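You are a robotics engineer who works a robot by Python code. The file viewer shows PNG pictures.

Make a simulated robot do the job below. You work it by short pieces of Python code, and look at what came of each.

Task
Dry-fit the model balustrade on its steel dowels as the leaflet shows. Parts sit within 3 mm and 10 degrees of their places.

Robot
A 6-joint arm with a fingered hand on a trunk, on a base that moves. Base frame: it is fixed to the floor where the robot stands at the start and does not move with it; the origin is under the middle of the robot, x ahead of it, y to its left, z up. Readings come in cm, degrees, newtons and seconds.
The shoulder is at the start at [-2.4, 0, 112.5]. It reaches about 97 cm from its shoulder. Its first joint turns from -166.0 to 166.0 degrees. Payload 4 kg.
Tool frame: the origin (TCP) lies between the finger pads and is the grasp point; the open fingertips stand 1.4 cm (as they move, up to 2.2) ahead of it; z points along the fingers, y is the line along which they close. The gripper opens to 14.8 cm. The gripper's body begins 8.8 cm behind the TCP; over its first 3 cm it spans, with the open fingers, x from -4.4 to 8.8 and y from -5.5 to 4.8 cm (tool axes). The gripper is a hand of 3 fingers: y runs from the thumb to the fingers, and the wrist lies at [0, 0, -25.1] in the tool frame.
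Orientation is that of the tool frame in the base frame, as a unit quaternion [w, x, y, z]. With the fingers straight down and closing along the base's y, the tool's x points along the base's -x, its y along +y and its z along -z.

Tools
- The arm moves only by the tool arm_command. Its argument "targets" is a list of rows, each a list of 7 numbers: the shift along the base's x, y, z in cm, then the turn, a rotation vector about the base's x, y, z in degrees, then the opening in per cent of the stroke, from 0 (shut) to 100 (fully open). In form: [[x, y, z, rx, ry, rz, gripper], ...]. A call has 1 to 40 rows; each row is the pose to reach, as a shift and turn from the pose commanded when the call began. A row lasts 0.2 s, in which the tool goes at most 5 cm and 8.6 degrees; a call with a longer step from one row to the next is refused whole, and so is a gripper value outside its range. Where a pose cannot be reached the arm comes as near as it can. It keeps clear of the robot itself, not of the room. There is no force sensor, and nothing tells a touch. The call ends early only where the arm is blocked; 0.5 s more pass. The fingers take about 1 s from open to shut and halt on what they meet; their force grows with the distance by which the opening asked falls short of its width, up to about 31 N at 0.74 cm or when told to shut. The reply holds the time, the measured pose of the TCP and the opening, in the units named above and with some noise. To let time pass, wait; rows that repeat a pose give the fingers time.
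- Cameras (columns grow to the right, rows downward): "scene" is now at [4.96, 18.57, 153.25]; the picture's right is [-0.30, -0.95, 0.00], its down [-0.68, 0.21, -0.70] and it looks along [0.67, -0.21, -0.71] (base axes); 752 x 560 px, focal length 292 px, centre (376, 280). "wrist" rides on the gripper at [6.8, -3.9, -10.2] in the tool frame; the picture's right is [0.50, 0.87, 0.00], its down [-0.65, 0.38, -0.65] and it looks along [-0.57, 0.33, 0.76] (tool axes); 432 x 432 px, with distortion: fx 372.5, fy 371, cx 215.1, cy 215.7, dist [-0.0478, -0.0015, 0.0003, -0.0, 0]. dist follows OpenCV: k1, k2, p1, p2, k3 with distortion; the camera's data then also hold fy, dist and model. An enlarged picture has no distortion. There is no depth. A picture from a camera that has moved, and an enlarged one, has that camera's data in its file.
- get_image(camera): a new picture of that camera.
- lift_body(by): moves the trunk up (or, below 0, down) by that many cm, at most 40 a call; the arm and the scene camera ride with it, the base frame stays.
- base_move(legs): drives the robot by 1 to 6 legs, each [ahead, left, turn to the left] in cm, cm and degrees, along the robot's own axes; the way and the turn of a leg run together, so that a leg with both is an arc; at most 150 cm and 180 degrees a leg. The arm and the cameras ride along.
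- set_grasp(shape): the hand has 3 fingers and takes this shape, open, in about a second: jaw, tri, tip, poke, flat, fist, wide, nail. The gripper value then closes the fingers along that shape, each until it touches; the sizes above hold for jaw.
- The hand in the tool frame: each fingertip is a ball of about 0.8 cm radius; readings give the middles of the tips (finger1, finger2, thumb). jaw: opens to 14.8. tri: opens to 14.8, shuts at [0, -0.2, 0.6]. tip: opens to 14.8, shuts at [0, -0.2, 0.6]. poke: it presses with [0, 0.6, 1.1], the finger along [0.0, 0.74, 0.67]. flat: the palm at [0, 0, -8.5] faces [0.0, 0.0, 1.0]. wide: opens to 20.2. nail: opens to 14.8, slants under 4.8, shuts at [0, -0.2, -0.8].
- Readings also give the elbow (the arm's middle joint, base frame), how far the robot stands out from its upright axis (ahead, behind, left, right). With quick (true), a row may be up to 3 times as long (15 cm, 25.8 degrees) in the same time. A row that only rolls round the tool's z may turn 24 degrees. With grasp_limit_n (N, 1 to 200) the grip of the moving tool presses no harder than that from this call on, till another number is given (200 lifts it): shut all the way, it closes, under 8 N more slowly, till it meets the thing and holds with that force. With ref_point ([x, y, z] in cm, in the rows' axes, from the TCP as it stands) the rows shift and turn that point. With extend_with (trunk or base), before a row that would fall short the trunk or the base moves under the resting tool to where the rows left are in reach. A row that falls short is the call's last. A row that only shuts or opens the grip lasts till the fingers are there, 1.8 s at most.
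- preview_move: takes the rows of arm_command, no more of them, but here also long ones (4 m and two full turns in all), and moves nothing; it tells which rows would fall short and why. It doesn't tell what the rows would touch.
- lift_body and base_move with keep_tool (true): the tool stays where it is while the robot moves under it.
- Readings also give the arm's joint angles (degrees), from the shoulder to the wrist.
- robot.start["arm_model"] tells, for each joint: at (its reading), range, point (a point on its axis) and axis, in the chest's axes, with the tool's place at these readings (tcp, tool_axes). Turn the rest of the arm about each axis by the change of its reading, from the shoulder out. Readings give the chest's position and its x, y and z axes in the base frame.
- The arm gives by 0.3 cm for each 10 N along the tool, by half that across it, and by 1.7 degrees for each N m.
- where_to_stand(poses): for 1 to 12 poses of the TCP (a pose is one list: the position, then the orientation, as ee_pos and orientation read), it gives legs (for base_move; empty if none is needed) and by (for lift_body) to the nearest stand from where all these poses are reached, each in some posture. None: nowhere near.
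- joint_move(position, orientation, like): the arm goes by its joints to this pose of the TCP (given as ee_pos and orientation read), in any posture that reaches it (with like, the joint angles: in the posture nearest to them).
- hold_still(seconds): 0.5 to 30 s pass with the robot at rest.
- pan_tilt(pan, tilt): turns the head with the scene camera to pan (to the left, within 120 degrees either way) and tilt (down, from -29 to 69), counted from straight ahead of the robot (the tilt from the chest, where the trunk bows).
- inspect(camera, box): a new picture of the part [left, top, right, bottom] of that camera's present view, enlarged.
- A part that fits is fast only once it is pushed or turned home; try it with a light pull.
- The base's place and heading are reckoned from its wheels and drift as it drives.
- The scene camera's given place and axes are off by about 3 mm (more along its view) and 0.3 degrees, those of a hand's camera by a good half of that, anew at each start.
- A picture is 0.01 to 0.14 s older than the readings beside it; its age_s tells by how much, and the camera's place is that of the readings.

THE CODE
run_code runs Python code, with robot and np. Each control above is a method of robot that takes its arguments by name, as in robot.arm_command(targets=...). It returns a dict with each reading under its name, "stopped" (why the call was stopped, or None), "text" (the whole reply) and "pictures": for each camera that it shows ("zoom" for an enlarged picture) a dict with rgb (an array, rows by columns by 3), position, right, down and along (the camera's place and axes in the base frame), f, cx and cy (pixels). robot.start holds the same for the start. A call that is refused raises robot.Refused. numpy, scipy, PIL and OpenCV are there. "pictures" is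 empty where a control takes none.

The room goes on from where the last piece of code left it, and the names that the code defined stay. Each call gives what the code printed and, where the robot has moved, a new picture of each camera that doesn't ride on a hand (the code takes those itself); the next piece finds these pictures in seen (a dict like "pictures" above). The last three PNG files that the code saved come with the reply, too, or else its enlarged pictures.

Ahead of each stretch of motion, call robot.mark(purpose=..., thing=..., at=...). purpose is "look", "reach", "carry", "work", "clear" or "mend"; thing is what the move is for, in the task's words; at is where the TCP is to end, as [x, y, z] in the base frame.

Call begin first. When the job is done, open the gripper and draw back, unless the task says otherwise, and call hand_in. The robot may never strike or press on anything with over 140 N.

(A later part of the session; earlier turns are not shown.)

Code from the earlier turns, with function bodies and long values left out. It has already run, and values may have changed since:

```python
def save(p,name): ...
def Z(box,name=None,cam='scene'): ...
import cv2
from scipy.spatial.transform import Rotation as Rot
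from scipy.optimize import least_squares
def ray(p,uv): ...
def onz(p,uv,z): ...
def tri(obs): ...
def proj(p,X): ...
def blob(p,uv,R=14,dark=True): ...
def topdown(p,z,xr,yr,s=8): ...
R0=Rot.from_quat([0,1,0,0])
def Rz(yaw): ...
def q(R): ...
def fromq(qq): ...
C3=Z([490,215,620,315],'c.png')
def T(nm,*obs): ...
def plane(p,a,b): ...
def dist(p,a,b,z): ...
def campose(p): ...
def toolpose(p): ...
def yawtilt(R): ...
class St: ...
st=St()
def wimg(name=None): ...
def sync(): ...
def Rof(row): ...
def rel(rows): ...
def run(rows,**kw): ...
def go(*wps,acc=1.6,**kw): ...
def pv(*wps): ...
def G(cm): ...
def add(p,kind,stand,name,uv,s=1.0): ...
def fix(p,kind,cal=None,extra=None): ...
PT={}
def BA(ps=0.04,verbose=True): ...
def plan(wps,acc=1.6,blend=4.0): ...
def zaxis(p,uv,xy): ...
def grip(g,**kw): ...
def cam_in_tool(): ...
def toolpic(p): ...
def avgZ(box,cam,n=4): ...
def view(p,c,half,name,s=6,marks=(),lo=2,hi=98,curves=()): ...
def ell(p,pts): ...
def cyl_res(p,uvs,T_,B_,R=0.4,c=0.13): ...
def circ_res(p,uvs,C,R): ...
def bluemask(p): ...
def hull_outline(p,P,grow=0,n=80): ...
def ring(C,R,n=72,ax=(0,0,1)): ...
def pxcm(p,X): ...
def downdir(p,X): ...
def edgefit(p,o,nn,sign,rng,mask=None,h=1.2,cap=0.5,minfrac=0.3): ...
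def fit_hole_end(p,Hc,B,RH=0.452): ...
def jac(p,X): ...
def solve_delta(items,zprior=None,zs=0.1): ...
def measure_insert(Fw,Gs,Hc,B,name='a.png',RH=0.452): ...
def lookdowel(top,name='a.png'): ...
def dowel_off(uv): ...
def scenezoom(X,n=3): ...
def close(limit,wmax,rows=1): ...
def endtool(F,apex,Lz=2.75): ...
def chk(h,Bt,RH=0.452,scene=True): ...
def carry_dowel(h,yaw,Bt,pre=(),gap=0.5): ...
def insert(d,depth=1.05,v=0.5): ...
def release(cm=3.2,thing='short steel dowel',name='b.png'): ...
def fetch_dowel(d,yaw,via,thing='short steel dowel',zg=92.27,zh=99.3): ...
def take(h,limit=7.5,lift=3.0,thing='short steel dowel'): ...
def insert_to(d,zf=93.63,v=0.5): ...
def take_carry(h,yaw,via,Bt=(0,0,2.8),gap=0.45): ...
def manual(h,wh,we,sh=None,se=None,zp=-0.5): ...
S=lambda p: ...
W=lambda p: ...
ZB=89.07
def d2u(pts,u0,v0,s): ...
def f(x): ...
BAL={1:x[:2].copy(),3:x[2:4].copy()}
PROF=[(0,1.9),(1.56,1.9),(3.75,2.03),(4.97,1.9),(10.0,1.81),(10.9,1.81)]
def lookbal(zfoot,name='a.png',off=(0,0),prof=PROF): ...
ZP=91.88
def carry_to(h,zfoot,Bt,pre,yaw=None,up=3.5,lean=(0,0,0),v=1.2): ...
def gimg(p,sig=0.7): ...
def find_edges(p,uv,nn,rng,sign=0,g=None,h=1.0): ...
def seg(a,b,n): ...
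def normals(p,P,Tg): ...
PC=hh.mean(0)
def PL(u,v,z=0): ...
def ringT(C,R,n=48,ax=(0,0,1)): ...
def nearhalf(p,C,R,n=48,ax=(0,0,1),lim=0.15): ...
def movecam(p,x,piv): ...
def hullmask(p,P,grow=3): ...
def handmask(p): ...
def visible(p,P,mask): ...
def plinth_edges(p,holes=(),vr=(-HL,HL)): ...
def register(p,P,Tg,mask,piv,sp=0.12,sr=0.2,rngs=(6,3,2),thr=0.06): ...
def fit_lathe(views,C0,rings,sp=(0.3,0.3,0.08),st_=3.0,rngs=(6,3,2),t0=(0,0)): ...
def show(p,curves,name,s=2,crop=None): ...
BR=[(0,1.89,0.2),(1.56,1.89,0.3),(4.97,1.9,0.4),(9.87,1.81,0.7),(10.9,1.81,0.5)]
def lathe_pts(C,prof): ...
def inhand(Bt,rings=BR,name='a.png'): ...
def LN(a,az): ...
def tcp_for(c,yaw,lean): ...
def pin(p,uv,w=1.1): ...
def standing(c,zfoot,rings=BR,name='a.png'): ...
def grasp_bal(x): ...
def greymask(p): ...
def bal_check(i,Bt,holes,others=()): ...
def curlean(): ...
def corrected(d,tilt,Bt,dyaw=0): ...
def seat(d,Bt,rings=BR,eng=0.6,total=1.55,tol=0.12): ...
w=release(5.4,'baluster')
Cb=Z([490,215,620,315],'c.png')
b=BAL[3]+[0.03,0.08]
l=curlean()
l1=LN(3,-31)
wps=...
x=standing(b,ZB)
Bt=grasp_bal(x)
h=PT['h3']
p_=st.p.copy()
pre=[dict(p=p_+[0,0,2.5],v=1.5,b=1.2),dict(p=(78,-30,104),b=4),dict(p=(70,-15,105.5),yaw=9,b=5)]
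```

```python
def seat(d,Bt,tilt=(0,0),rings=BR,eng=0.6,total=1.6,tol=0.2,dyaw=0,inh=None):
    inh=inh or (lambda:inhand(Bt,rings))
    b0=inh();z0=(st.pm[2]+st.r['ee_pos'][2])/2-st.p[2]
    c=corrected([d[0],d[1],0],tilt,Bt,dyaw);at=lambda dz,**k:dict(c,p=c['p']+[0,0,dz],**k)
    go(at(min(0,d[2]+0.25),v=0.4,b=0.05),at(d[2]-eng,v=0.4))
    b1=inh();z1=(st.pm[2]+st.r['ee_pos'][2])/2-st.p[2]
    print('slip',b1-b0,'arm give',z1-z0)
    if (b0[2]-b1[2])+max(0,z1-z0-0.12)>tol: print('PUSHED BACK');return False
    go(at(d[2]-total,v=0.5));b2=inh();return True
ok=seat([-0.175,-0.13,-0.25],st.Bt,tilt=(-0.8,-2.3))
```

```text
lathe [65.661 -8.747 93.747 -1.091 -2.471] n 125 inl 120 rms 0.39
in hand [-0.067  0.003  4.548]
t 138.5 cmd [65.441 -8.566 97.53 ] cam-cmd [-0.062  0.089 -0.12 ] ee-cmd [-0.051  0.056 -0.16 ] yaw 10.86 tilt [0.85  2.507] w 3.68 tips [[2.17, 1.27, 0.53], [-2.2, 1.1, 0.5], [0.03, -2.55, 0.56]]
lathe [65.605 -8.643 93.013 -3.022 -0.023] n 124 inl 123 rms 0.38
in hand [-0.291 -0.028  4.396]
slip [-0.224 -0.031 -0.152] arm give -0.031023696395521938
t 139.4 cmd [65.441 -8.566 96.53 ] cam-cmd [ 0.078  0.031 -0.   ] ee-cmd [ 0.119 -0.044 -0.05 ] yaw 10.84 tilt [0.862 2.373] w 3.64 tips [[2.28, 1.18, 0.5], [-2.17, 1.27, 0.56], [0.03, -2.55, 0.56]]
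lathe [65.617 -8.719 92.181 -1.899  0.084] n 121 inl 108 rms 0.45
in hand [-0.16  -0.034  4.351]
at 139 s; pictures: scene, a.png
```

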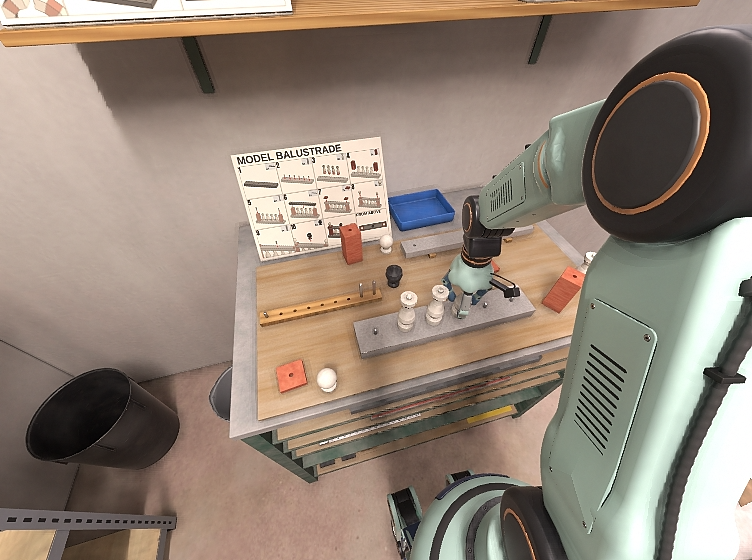

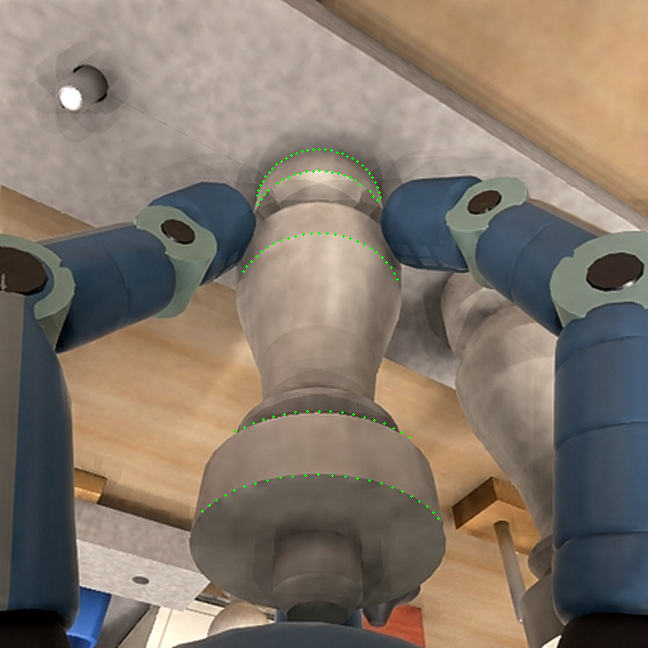

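```python
w=release(5.4,'baluster');assert w>4.5
def placed_check(i,holes,others):
    Fw=avgZ([0,0,432,432],'wrist',3);fw=W(Fw);C0=np.r_[PT['h%d'%i][:2],ZP]
    mk=handmask(Fw);m2=mk|hullmask(fw,lathe_pts(C0,PROF),6)
    for o in others: m2|=hullmask(fw,lathe_pts(np.r_[PT['h%d'%o][:2],ZP],PROF),5)
    P,Tg=plinth_edges(fw,holes);fw2,c1=register(fw,P,Tg,m2,C0)
    x,c2=fit_lathe([(fw2,mk,range(5))],C0,BR,rngs=(8,4,2),sp=(0.3,0.3,0.3));print('off its place',x[:3]-C0,'tilt',x[3:]);show(Fw,[c1,c2[0]],'b.png',s=1.5)
placed_check(3,[4],[1,2])
```

```text
t 140.6 cmd [65.441 -8.566 96.53 ] cam-cmd [0.1   0.041 0.012] ee-cmd [ 0.129 -0.044 -0.04 ] yaw 10.84 tilt [0.741 2.376] w 5.37 tips [[2.97, 1.76, 0.64], [-3.1, 1.73, 0.63], [0.02, -3.45, 0.58]]
reg [ 0.029 -0.027 -0.052 -0.046  0.023  0.056] n 45 inl 44 rms 0.25
lathe [65.753 -8.607 91.569  0.706  0.228] n 101 inl 85 rms 0.43
off its place [ 0.233  0.163 -0.311] tilt [0.706 0.228]
at 141 s; pictures: scene, b.png
```

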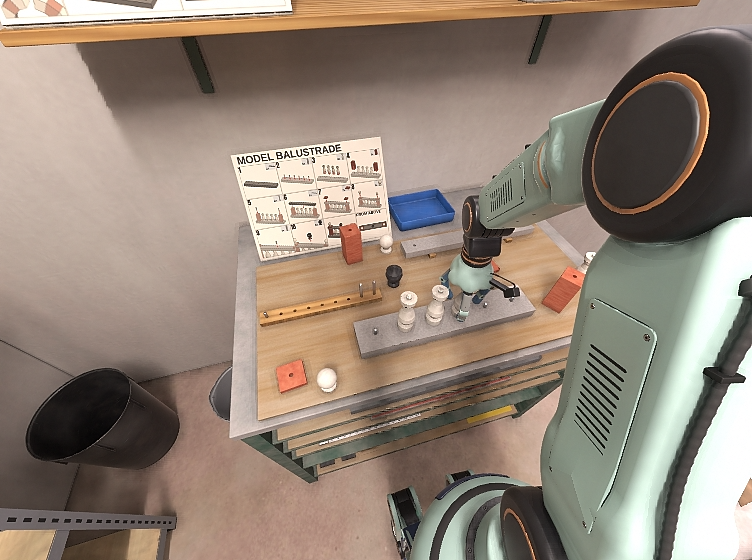

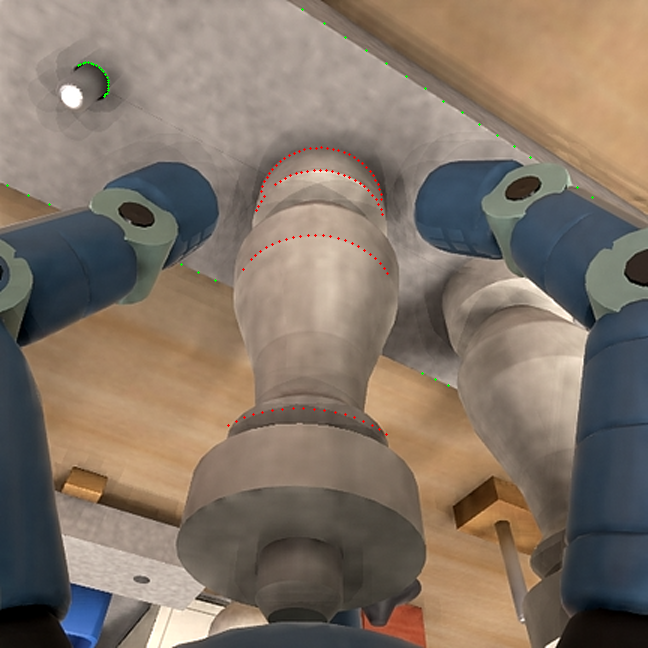

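```python
b=BAL[4]+[0.0,-0.05];p_=st.p.copy();l=curlean()
wps=[dict(p=p_+[0,0,12.5],b=2.5,v=3,lean=l),dict(p=(72,-33,107.5),b=5),dict(p=(b[0],b[1],105.3),yaw=18,b=2),dict(p=(b[0],b[1],94.0),v=2.2)]
pv(*wps)
robot.mark(purpose='reach',thing='baluster',at=[b[0],b[1],94.0])
go(*wps);x=standing(b,ZB);print(st.r['joint angles'])
def scene_placed(idx,holes,name='b.png',box=[375,262,500,356]):
    Gs=avgZ(box,'scene',3);fs=S(Gs);ms=greymask(Gs);m3=ms.copy();hm={}
    for o in idx: hm[o]=hullmask(fs,lathe_pts(np.r_[PT['h%d'%o][:2],ZP],PROF),5);m3|=hm[o]
    P,Tg=plinth_edges(fs,holes);fs2,c3=register(fs,P,Tg,m3,PC,sp=0.08,sr=0.05,rngs=(4,2));cs=[]
    RG=[(0,1.89,0.1),(1.56,1.89,0.1),(9.87,1.81,0.2),(10.9,1.81,-2)]
    for o in idx:
        C0=np.r_[PT['h%d'%o][:2],ZP];x,c=fit_lathe([(fs2,ms,range(4))],C0,RG,rngs=(5,3,2),sp=(0.3,0.3,0.05));cs.append(c[0])
        print('h%d'%o,'foot off',x[:3]-C0,'top off',x[:2]+np.radians(x[3:])*10.9-C0[:2])
    show(Gs,[c3,np.vstack(cs)],name,s=1.5)
scene_placed([1,2,3],[4])
```

```text
19 every row is in reach
t 144.8 cmd [ 74.48  -43.677  94.   ] cam-cmd [-0.026  0.16  -0.198] ee-cmd [ 0.01   0.077 -0.12 ] yaw 17.97 tilt [0.191 0.105] w 5.28 tips [[2.97, 1.76, 0.64], [-3.1, 1.73, 0.63], [0.02, -3.45, 0.58]]
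lathe [ 74.39  -43.882  89.049   0.018  -0.133] n 127 inl 118 rms 0.42
part - tip centre [-0.062 -0.365] tip height 4.182125336692039
[46.9, 47.7, 0.0, 65.6, 6.1, 61.7, -147.6]
reg [ 0.019  0.005  0.002  0.007  0.003 -0.019] n 96 inl 96 rms 0.13
lathe [62.947  5.089 91.86   0.582 -0.175] n 169 inl 167 rms 0.26
h1 foot off [ 0.139  0.103 -0.02 ] top off [0.249 0.07 ]
lathe [64.21  -1.987 91.866  0.603 -0.285] n 172 inl 170 rms 0.26
h2 foot off [ 0.05  -0.092 -0.014] top off [ 0.165 -0.146]
lathe [65.667 -8.689 91.88   0.651 -0.399] n 169 inl 167 rms 0.27
h3 foot off [0.147 0.081 0.   ] top off [0.271 0.005]
at 145 s; pictures: scene, a.png, b.png
```

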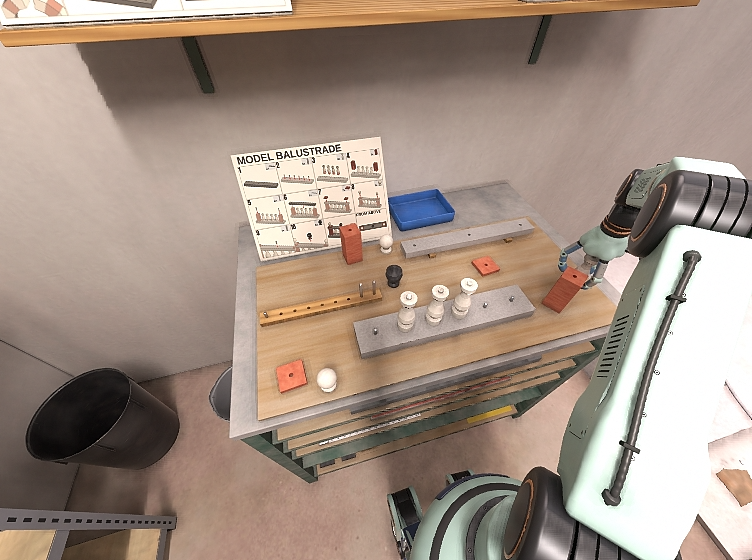

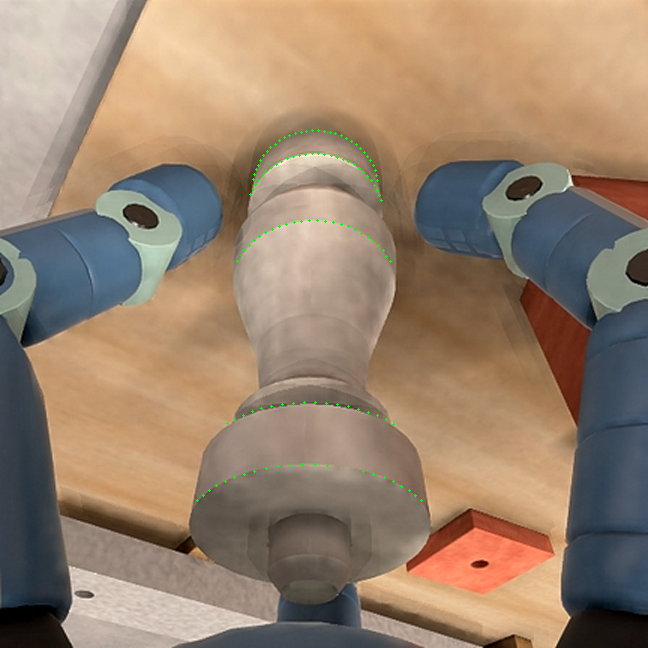

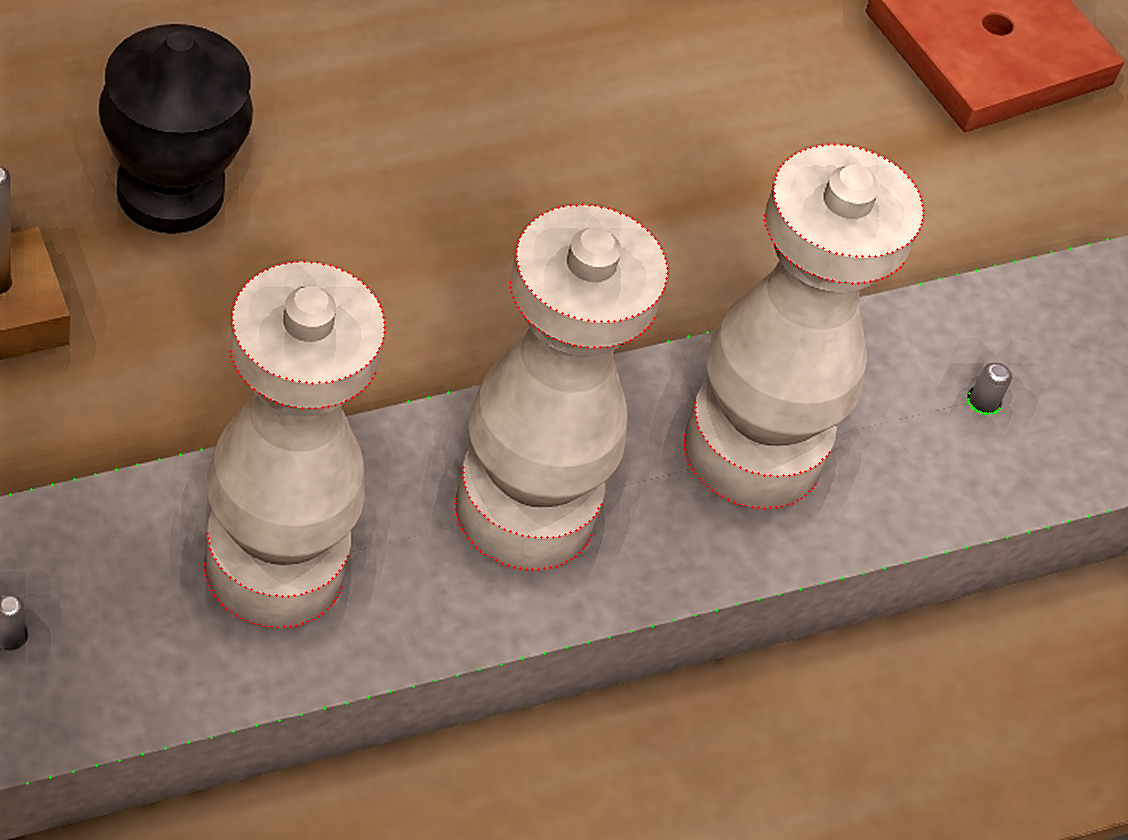

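```python
go(dict(p=st.p+[-0.05,-0.3,0],v=0.6))
Bt=grasp_bal(x)
h=PT['h4'];p_=st.p.copy()
robot.mark(purpose='carry',thing='baluster',at=[h[0],h[1],96.6])
def carry_to(h,zfoot,Bt,pre,yaw=None,up=3.5,lean=(0,0,0),v=1.2,**kw):
    yaw=st.yaw if yaw is None else yaw
    Rf=Rot.from_rotvec(lean,degrees=True)*Rz(yaw)
    tgt=np.array([h[0]-0.02,h[1]+0.02,zfoot])-Rf.apply(Bt)
    go(*(list(pre)+[dict(p=tgt+[0,0,up],yaw=yaw,b=2.5,lean=lean),dict(p=tgt,v=v,lean=lean)]),acc=1.3,**kw)
pre=[dict(p=p_+[0,0,2.5],v=1.5,b=0.3),dict(p=p_+[0.5,0,13.3],b=3)]
carry_to(h,94.0,Bt,pre,yaw=11,up=8,v=1.8,grasp_limit_n=12)
bal_check(4,Bt,[5],others=[1,2,3])
```

```text
t 145.3 cmd [ 74.43  -43.977  94.   ] cam-cmd [ 0.097 -0.002 -0.253] ee-cmd [ 0.05   0.117 -0.15 ] yaw 18.12 tilt [0.251 0.198] w 5.28 tips [[2.97, 1.76, 0.64], [-3.1, 1.73, 0.63], [0.02, -3.45, 0.58]]
t 147.9 cmd [ 74.43  -43.977  94.   ] cam-cmd [ 0.052  0.001 -0.219] ee-cmd [-0.     0.107 -0.12 ] yaw 18.13 tilt [0.278 0.239] w 3.4 tips [[2.15, 1.32, 0.51], [-2.26, 1.33, 0.57], [0.05, -2.25, 0.62]]
lathe [ 74.432 -43.937  89.011   0.18    0.043] n 123 inl 111 rms 0.40
Bt [0.008 0.065 4.769] tilt [0.18  0.043]
t 151.7 cmd [ 66.884 -15.689  98.769] cam-cmd [ 0.037 -0.025 -0.136] ee-cmd [-0.074 -0.021 -0.179] yaw 11.10 tilt [0.011 0.056] w 3.33 tips [[2.15, 1.32, 0.51], [-2.23, 1.26, 0.54], [0.05, -2.25, 0.62]]
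reg [ 0.055  0.001  0.028 -0.016  0.012 -0.034] n 51 inl 51 rms 0.21
lathe [ 66.975 -15.545  93.836   0.181  -1.038] n 118 inl 111 rms 0.37
WRIST dowel top - foot [-0.092 -0.102 -0.456]
reg [ 0.014  0.001 -0.006  0.017  0.003 -0.028] n 95 inl 94 rms 0.13
lathe [ 67.006 -15.514  93.704   0.672  -0.662] n 175 inl 162 rms 0.39
JOINT dowel top - foot [-0.122 -0.133 -0.324] tilt [ 0.672 -0.662]
at 152 s; pictures: scene, a.png, b.png
```

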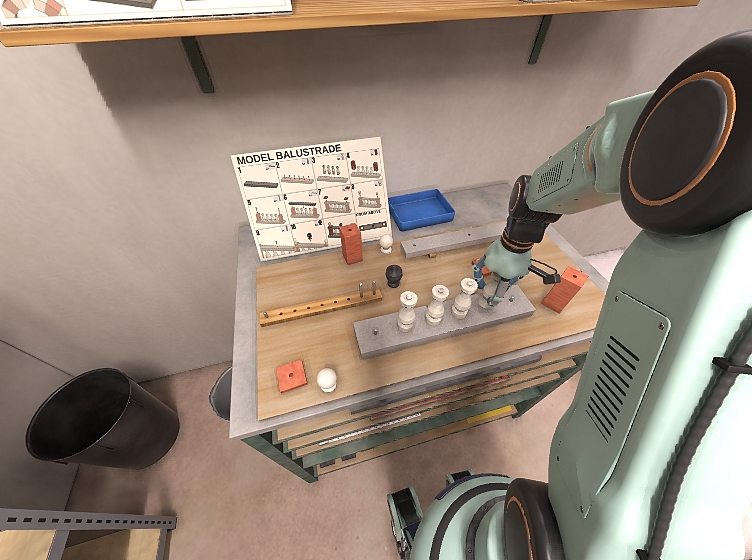

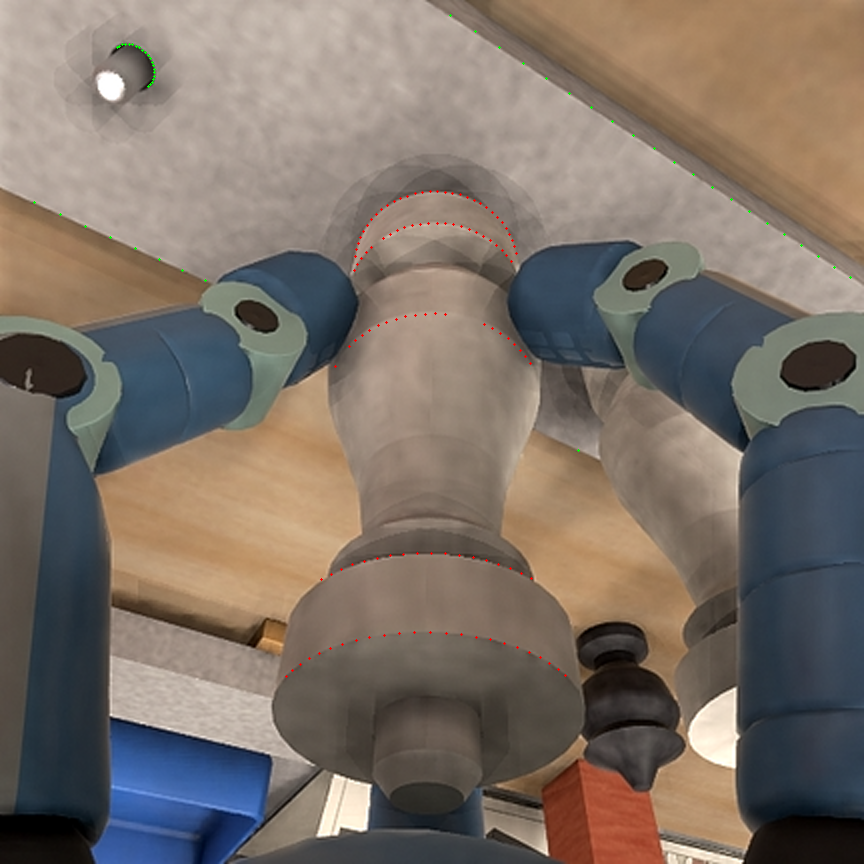

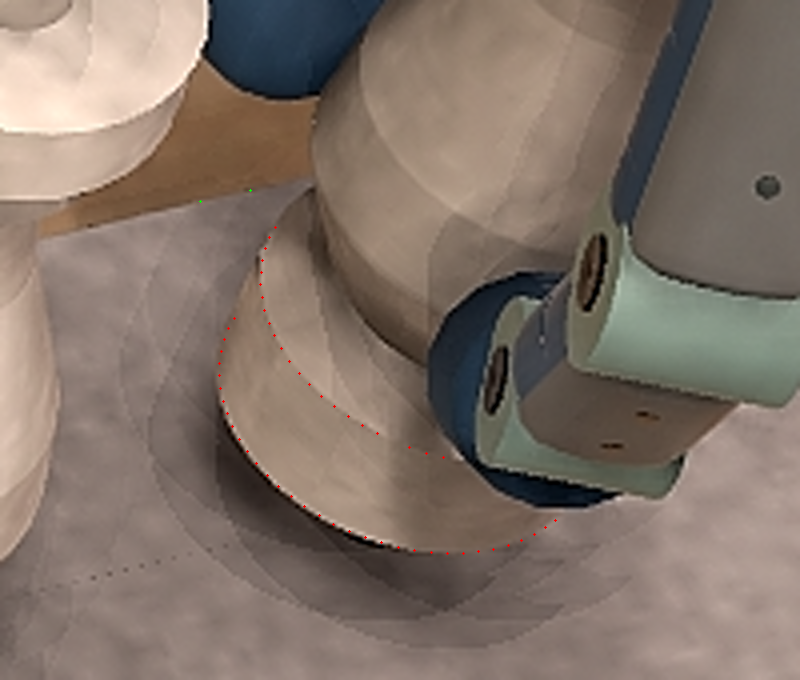

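```python
ok=seat([-0.11,-0.12,-0.36],st.Bt)
```

```text
lathe [ 66.925 -15.544  93.794   0.217  -1.017] n 118 inl 113 rms 0.38
in hand [-0.038  0.17   4.84 ]
t 152.6 cmd [ 66.774 -15.809  97.809] cam-cmd [ 0.096 -0.183  0.054] ee-cmd [-0.014  0.019  0.111] yaw 11.01 tilt [0.063 0.11 ] w 3.33 tips [[2.15, 1.32, 0.51], [-2.23, 1.26, 0.54], [0.05, -2.25, 0.62]]
lathe [ 66.867 -15.826  93.02    0.292  -0.946] n 117 inl 110 rms 0.39
in hand [-0.036  0.171  4.843]
slip [0.002 0.001 0.003] arm give 0.2399528630643033
t 153.5 cmd [ 66.774 -15.809  96.809] cam-cmd [-0.048  0.14   0.019] ee-cmd [-0.064 -0.041  0.161] yaw 11.13 tilt [-0.031  0.05 ] w 3.33 tips [[2.15, 1.32, 0.51], [-2.23, 1.26, 0.54], [-0.03, -2.22, 0.65]]
lathe [ 66.719 -15.517  92.084  -0.012  -0.932] n 119 inl 99 rms 0.43
in hand [-0.021  0.155  4.745]
at 154 s; pictures: scene, a.png
```

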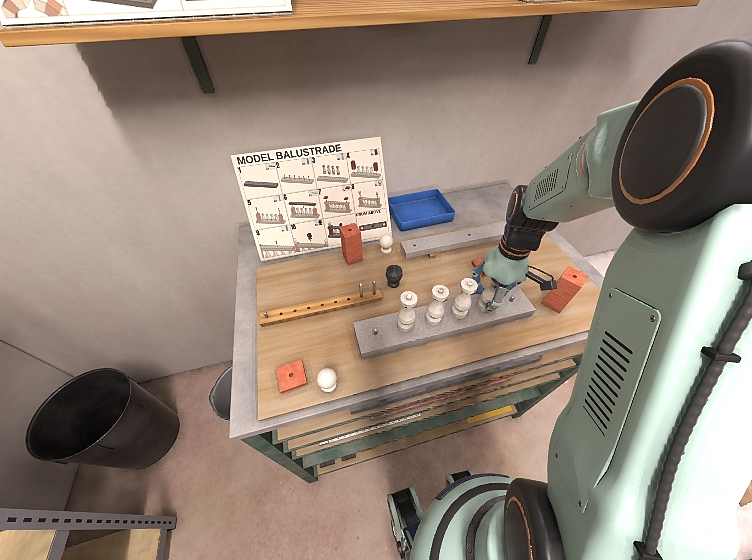

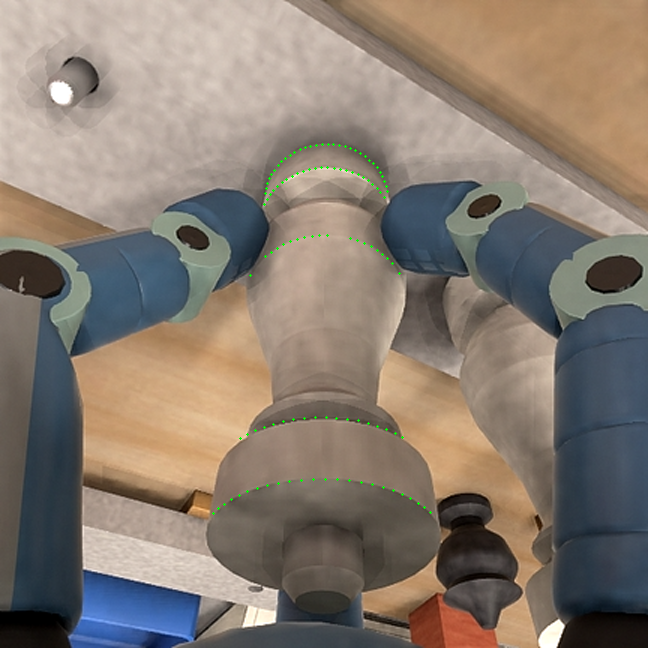

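```python
w=release(5.4,'baluster');assert w>4.5
def box_edges(a,b,h,n=24,holes=(),rh=0.46):
    E=[];sx=[(1,1),(-1,1),(-1,-1),(1,-1)];ns=[(0,1,0),(-1,0,0),(0,-1,0),(1,0,0)]
    for k in range(4):
        c0=np.array([sx[k][0]*a,sx[k][1]*b]);c1=np.array([sx[(k+1)%4][0]*a,sx[(k+1)%4][1]*b]);m=max(n,int(np.linalg.norm(c1-c0)*3))
        E.append(seg(np.r_[c0,h],np.r_[c1,h],m)+(ns[k],(0,0,1)));E.append(seg(np.r_[c0,0],np.r_[c1,0],m)+(ns[k],ns[k]))
        E.append(seg(np.r_[c1,0],np.r_[c1,h],max(3,int(h*3)))+(ns[k],ns[(k+1)%4]))
    for q_ in holes: E.append(ringT(np.array([q_[0],q_[1],h]),rh,20)+((0,0,1),(0,0,1)))
    return np.vstack([e[0] for e in E]),np.vstack([e[1] for e in E]),np.vstack([np.tile(e[2],(len(e[0]),1)) for e in E]),np.vstack([np.tile(e[3],(len(e[0]),1)) for e in E])
def RB(x): return Rot.from_rotvec([-x[4],x[3],0],degrees=True)*Rot.from_euler('z',x[5],degrees=True)
def box_pts(x,dims): return RB(x).apply([[i*dims[0],j*dims[1],k*dims[2]] for i in(-1,1) for j in(-1,1) for k in(0,1)])+x[:3]
def fit_box(views,x0,dims,sd=(0.4,0.4,0.1,3,3,4),holes=((0,0),),rngs=(8,4,2),sdim=None,thr=0.05,rh=0.46):
    L,Tg,N1,N2=box_edges(*dims,holes=holes,rh=rh);x0=np.r_[x0,0,0,0].astype(float);x=x0.copy();sd=np.r_[sd,sdim if sdim is not None else [1e-4]*3]
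    gs=[gimg(v[0]) for v in views];dm=np.array(dims)
    pts=lambda x,l:RB(x).apply(l*(1+x[6:9]/dm))+x[:3]
    for rng in rngs:
        dat=[]
        for (p,mask),g in zip(views,gs):
            P=pts(x,L);R=RB(x);V_=p['position']-P;V_/=np.linalg.norm(V_,axis=1)[:,None]
            ok=(((R.apply(N1)*V_).sum(1)>0.06)|((R.apply(N2)*V_).sum(1)>0.06))&visible(p,P,mask)
            uv,nn=normals(p,P[ok],R.apply(Tg[ok]));f_,m=find_edges(p,uv,nn,rng,g=g);k=m>thr;dat.append((p,L[ok][k],nn[k],f_[k]))
        s=least_squares(lambda x:np.concatenate([((proj(p,pts(x,l))-f_)*nn).sum(1)/0.7 for p,l,nn,f_ in dat]+[3*(x-x0)/sd]),x,loss='cauchy',f_scale=1.0,x_scale=sd) if False else least_squares(lambda x:np.concatenate([np.sign(e)*np.sqrt(np.log1p(e*e)) for e in [((proj(p,pts(x,l))-f_)*nn).sum(1)/0.7 for p,l,nn,f_ in dat]]+[(x-x0)/sd]),x,x_scale=sd)
        x=s.x
    e=np.concatenate([((proj(p,pts(x,l))-f_)*nn).sum(1) for p,l,nn,f_ in dat]);print('box',x[:6],'dims',dm+x[6:],'n',len(e),'inl',int((np.abs(e)<1).sum()),'rms %.2f'%np.sqrt(np.mean(e[np.abs(e)<1]**2)))
    return x[:6],[proj(p,pts(x,l)) for p,l,_,_ in dat]
Gs=avgZ([490,240,615,334],'scene');fs=S(Gs);ms=handmask(Gs)
PD=(2.35,2.35,10.9)
xR,cu=fit_box([(fs,ms)],[68.5,-35.8,ZB,0,0,42.6],PD,sd=(0.4,0.4,0.01,0.01,0.01,4),sdim=(0.1,0.1,0.3));show(Gs,cu,'a.png',s=1.3)
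Gs=avgZ([290,205,415,299],'scene');fs=S(Gs);ms=handmask(Gs)
xL,cu=fit_box([(fs,ms)],[89.47,17.45,ZB,0,0,18.3],PD,sd=(0.4,0.4,0.01,0.01,0.01,4),sdim=(0.1,0.1,0.3));show(Gs,cu,'b.png',s=1.3)
```

```text
t 154.5 cmd [ 66.774 -15.809  96.809] cam-cmd [-0.071  0.031  0.033] ee-cmd [-0.114 -0.121  0.091] yaw 11.02 tilt [ 0.098 -0.022] w 5.41 tips [[3.05, 1.8, 0.56], [-3.2, 1.84, 0.62], [-0.04, -3.47, 0.63]]
box [ 68.589 -35.722  89.07    0.001   0.001  42.687] dims [ 2.421  2.399 10.935] n 199 inl 197 rms 0.22
box [89.355 17.442 89.07   0.    -0.001 18.548] dims [ 2.399  2.384 10.927] n 260 inl 256 rms 0.18
at 155 s; pictures: scene, a.png, b.png
```

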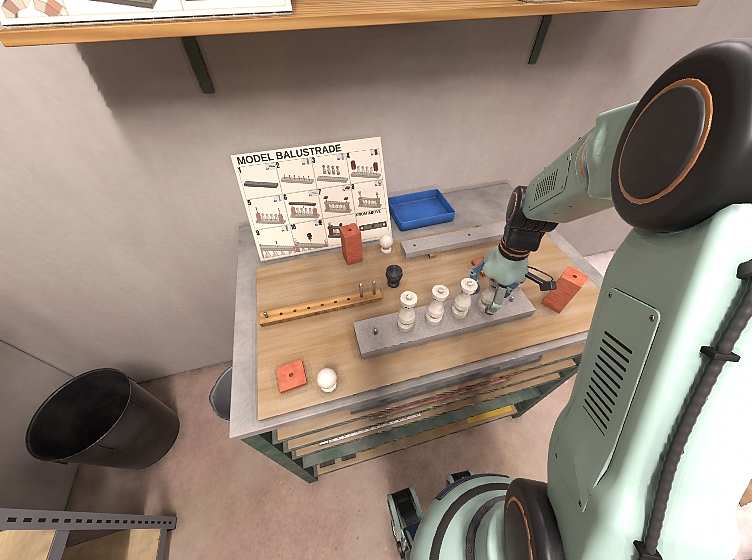

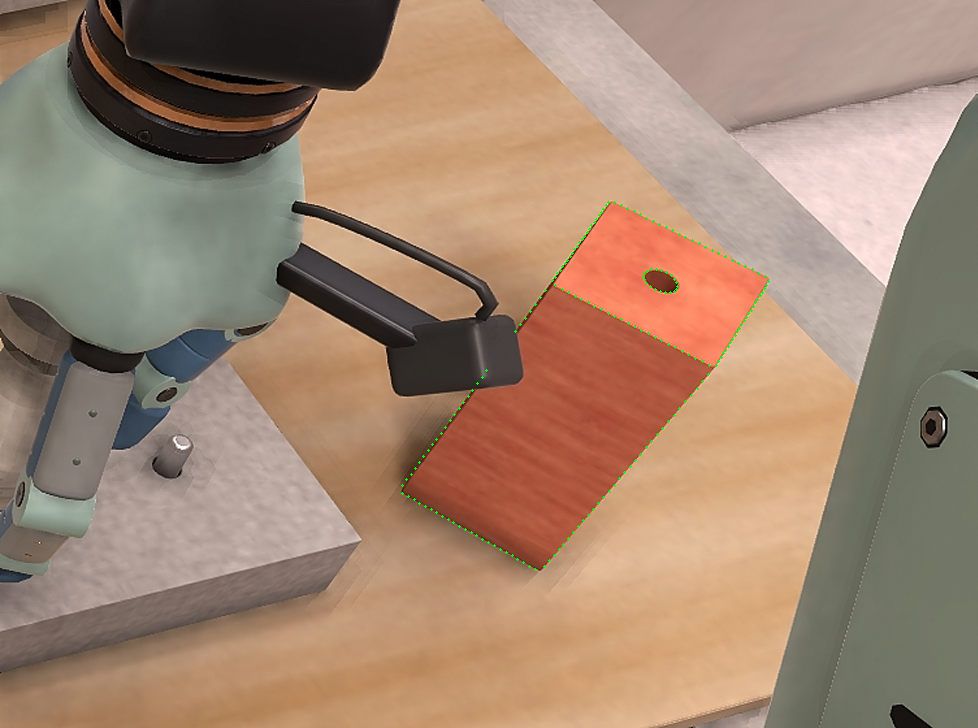

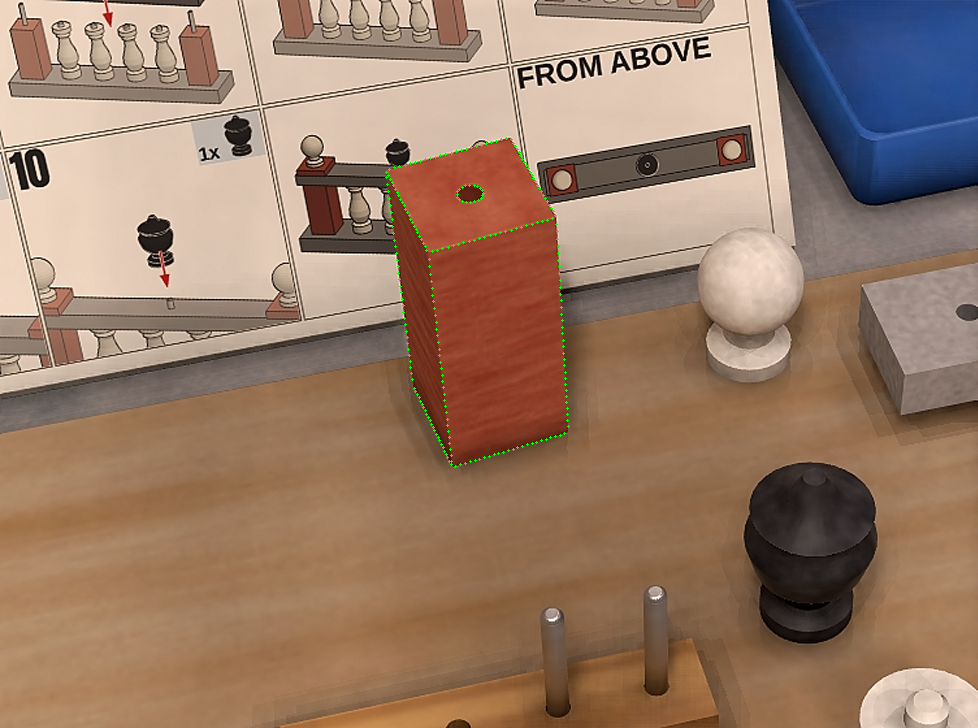

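```python
PD=(2.4,2.4,10.95)
def pier_tcp(x,yaw,z): return np.r_[x[:2]+Rz(yaw).apply([0,0.15,0])[:2],z]
YR=xR[5]-90;p_=st.p.copy();t=pier_tcp(xR+[-0.03,-0.1,0,0,0,0],YR,96.0)
wps=[dict(p=p_+[0,0,12],b=2.5,v=3),dict(p=np.r_[t[:2],106.5],yaw=YR,g=G(7.4),b=2.5),dict(p=t,v=2.2)]
pv(*wps)
robot.mark(purpose='reach',thing='pier',at=[float(v) for v in t])
go(*wps)
def box_standing(x0,dims,name='a.png',sd=(0.4,0.4,0.08,1,1,3),holes=((0,0),),rngs=(12,6,2)):
    F=avgZ([0,0,432,432],'wrist',2);fw=W(F);pm,Rm=toolpose(F)
    x,cu=fit_box([(fw,handmask(F))],x0,dims,sd=sd,rngs=rngs,holes=holes);show(F,cu,name,s=1.8)
    Bt=Rm.inv().apply(x[:3]-pm);Rt=Rm.inv()*RB(x);print('in tool',Bt,'yaw diff %.2f'%((x[5]-st.yaw+45)%90-45));st.Bt=Bt;st.Rt=Rt;return x
x=box_standing(xR,PD)
```

```text
17 every row is in reach
t 158.2 cmd [ 68.669 -35.72   96.   ] cam-cmd [ 0.09  -0.039  0.132] ee-cmd [0.011 0.03  0.   ] yaw -47.04 tilt [ 0.198 -0.068] w 7.31 tips [[3.84, 2.24, 0.65], [-3.91, 2.17, 0.63], [0.02, -4.52, 0.58]]
box [ 68.543 -35.788  88.903  -0.105  -0.075  43.076] dims [ 2.4   2.4  10.95] n 253 inl 242 rms 0.27
in tool [ 0.103 -0.165  7.229] yaw diff 0.39
at 158 s; pictures: scene, a.png
```

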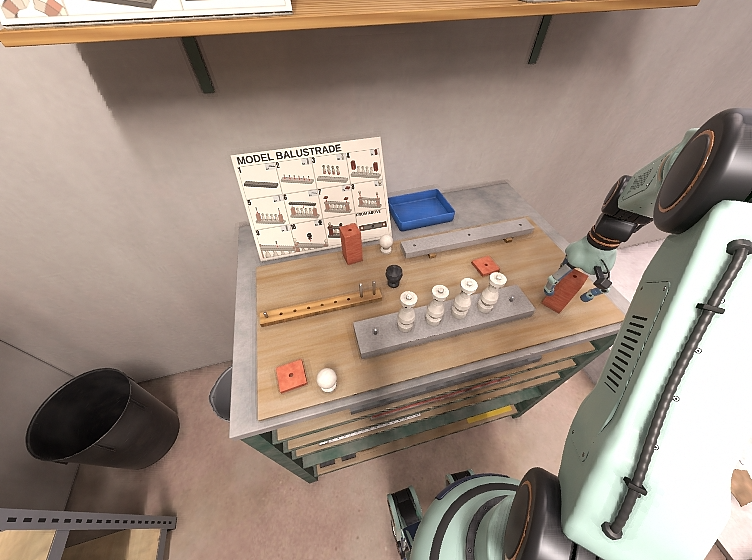

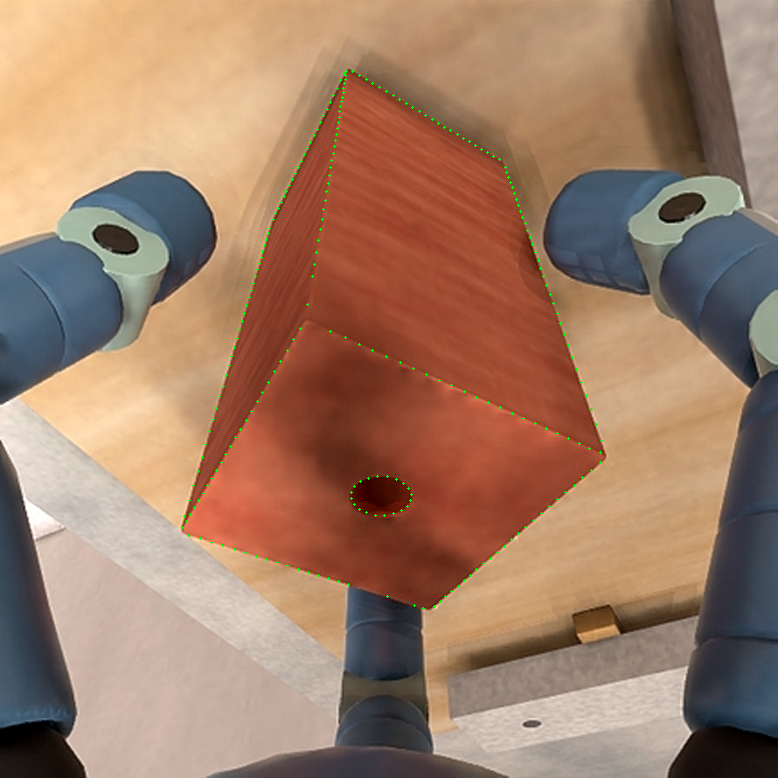

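```python
w=close(7.5,5.6,rows=9)
x2=box_standing(x,PD,sd=(0.4,0.4,0.08,3,3,5));print(x2-x)
```

```text
t 161.3 cmd [ 68.669 -35.72   96.   ] cam-cmd [ 0.055 -0.077  0.117] ee-cmd [-0.029  0.    -0.02 ] yaw -47.07 tilt [ 0.16  -0.046] w 4.93 tips [[3.11, 1.73, 0.63], [-2.83, 1.45, 0.5], [0.04, -3.04, 0.6]]
box [ 68.576 -35.812  89.025  -0.055  -0.031  43.08 ] dims [ 2.4   2.4  10.95] n 229 inl 216 rms 0.27
in tool [ 0.073 -0.108  7.093] yaw diff 0.39
[ 0.033 -0.024  0.122  0.05   0.043  0.004]
at 161 s; pictures: scene, a.png
```

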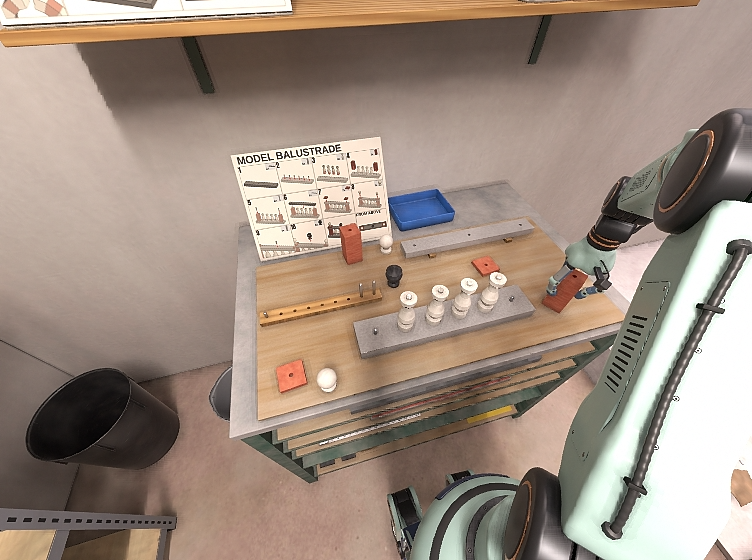

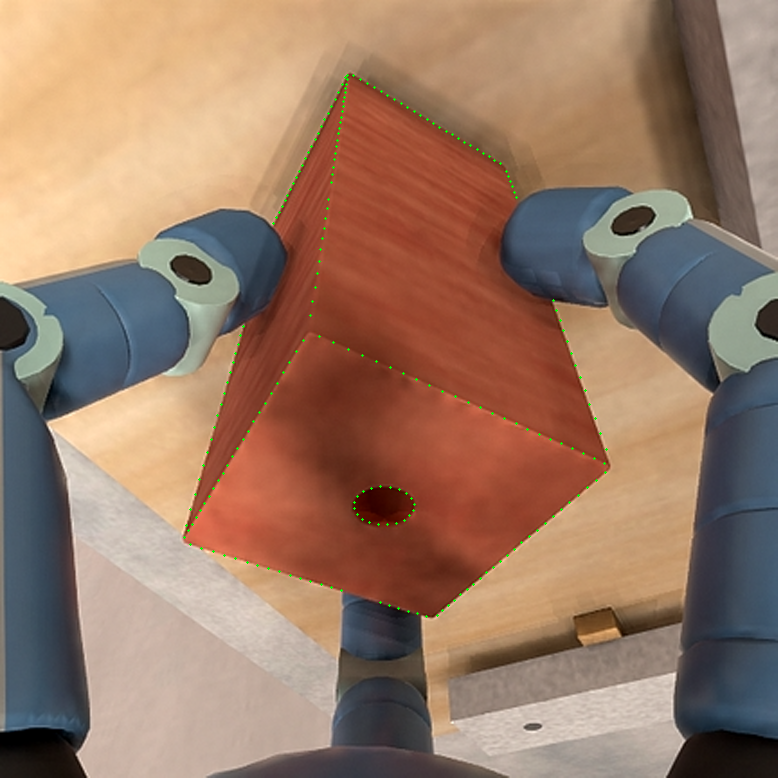

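```python
def box_held(dims,name='a.png',sd=(0.4,0.4,0.3,3,3,5),holes=((0,0),),rngs=(14,6,2)):
    pm,Rm=st.pm,st.Rm;R=Rm*st.Rt;z=R.apply([0,0,1]);xx=R.apply([1,0,0])
    x0=np.r_[pm+Rm.apply(st.Bt),np.degrees(z[:2]),np.degrees(np.arctan2(xx[1],xx[0]))]
    return box_standing(x0,dims,name,sd=sd,holes=holes,rngs=rngs)
h=PT['h5'];robot.mark(purpose='carry',thing='pier',at=[h[0],h[1],99.0])
go(dict(p=st.p+[0,0,1.6],v=1.0),grasp_limit_n=14)
x3=box_held(PD)
```

```text
t 162.4 cmd [ 68.669 -35.72   97.6  ] cam-cmd [ 0.028  0.081 -0.041] ee-cmd [ 0.031 -0.01   0.04 ] yaw -47.11 tilt [0.189 0.098] w 4.66 tips [[2.96, 1.6, 0.63], [-2.83, 1.31, 0.55], [0.0, -2.48, 0.36]]
box [ 68.289 -35.672  91.175  -1.859   1.354  44.283] dims [ 2.4   2.4  10.95] n 129 inl 88 rms 0.47
in tool [ 0.248 -0.298  6.386] yaw diff 1.60
at 162 s; pictures: scene, a.png
```

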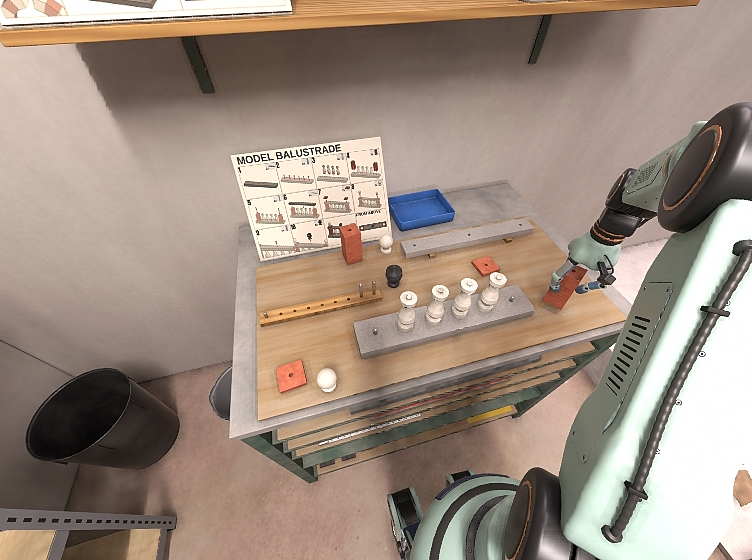

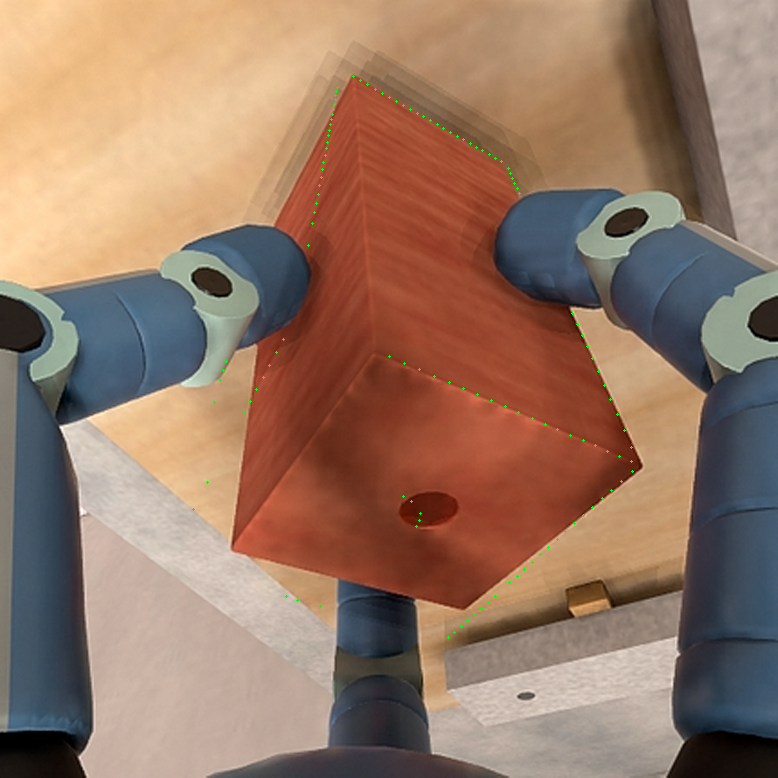

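```python
def box_from_corners(F,corners,dims,sc=1.8):
    # corners: list of (tool-like local sign x, sign y, top?, display uv)
    tp=toolpic(F)
    def f(x):
        R=Rot.from_rotvec(x[3:],degrees=True)
        return np.concatenate([proj(tp,R.apply([sx*dims[0],sy*dims[1],-t*dims[2]])+x[:3])-(np.array(uv)/sc-0.5) for sx,sy,t,uv in corners])
    s=least_squares(f,[0,0,7,0,0,0]);print(s.x,np.abs(s.fun).max());return s.x
F=avgZ([0,0,432,432],'wrist',2)
xx=box_from_corners(F,[(1,-1,1,(374,352)),(1,1,1,(642,466)),(-1,1,1,(465,609)),(-1,-1,1,(232,549)),(1,-1,0,(354,76)),(1,1,0,(510,165))],PD)
st.Bt=xx[:3];st.Rt=Rot.from_rotvec(xx[3:],degrees=True)*R0.inv()
x3=box_held(PD,rngs=(5,2))
```

```text
[ 0.032  0.077  7.4    3.374 -0.13   0.534] 1.435917840503123
box [ 68.631 -35.662  90.229   2.718   2.97  -47.883] dims [ 2.4   2.4  10.95] n 217 inl 204 rms 0.25
in tool [ 0.021 -0.039  7.331] yaw diff -0.57
at 162 s; pictures: a.png
```

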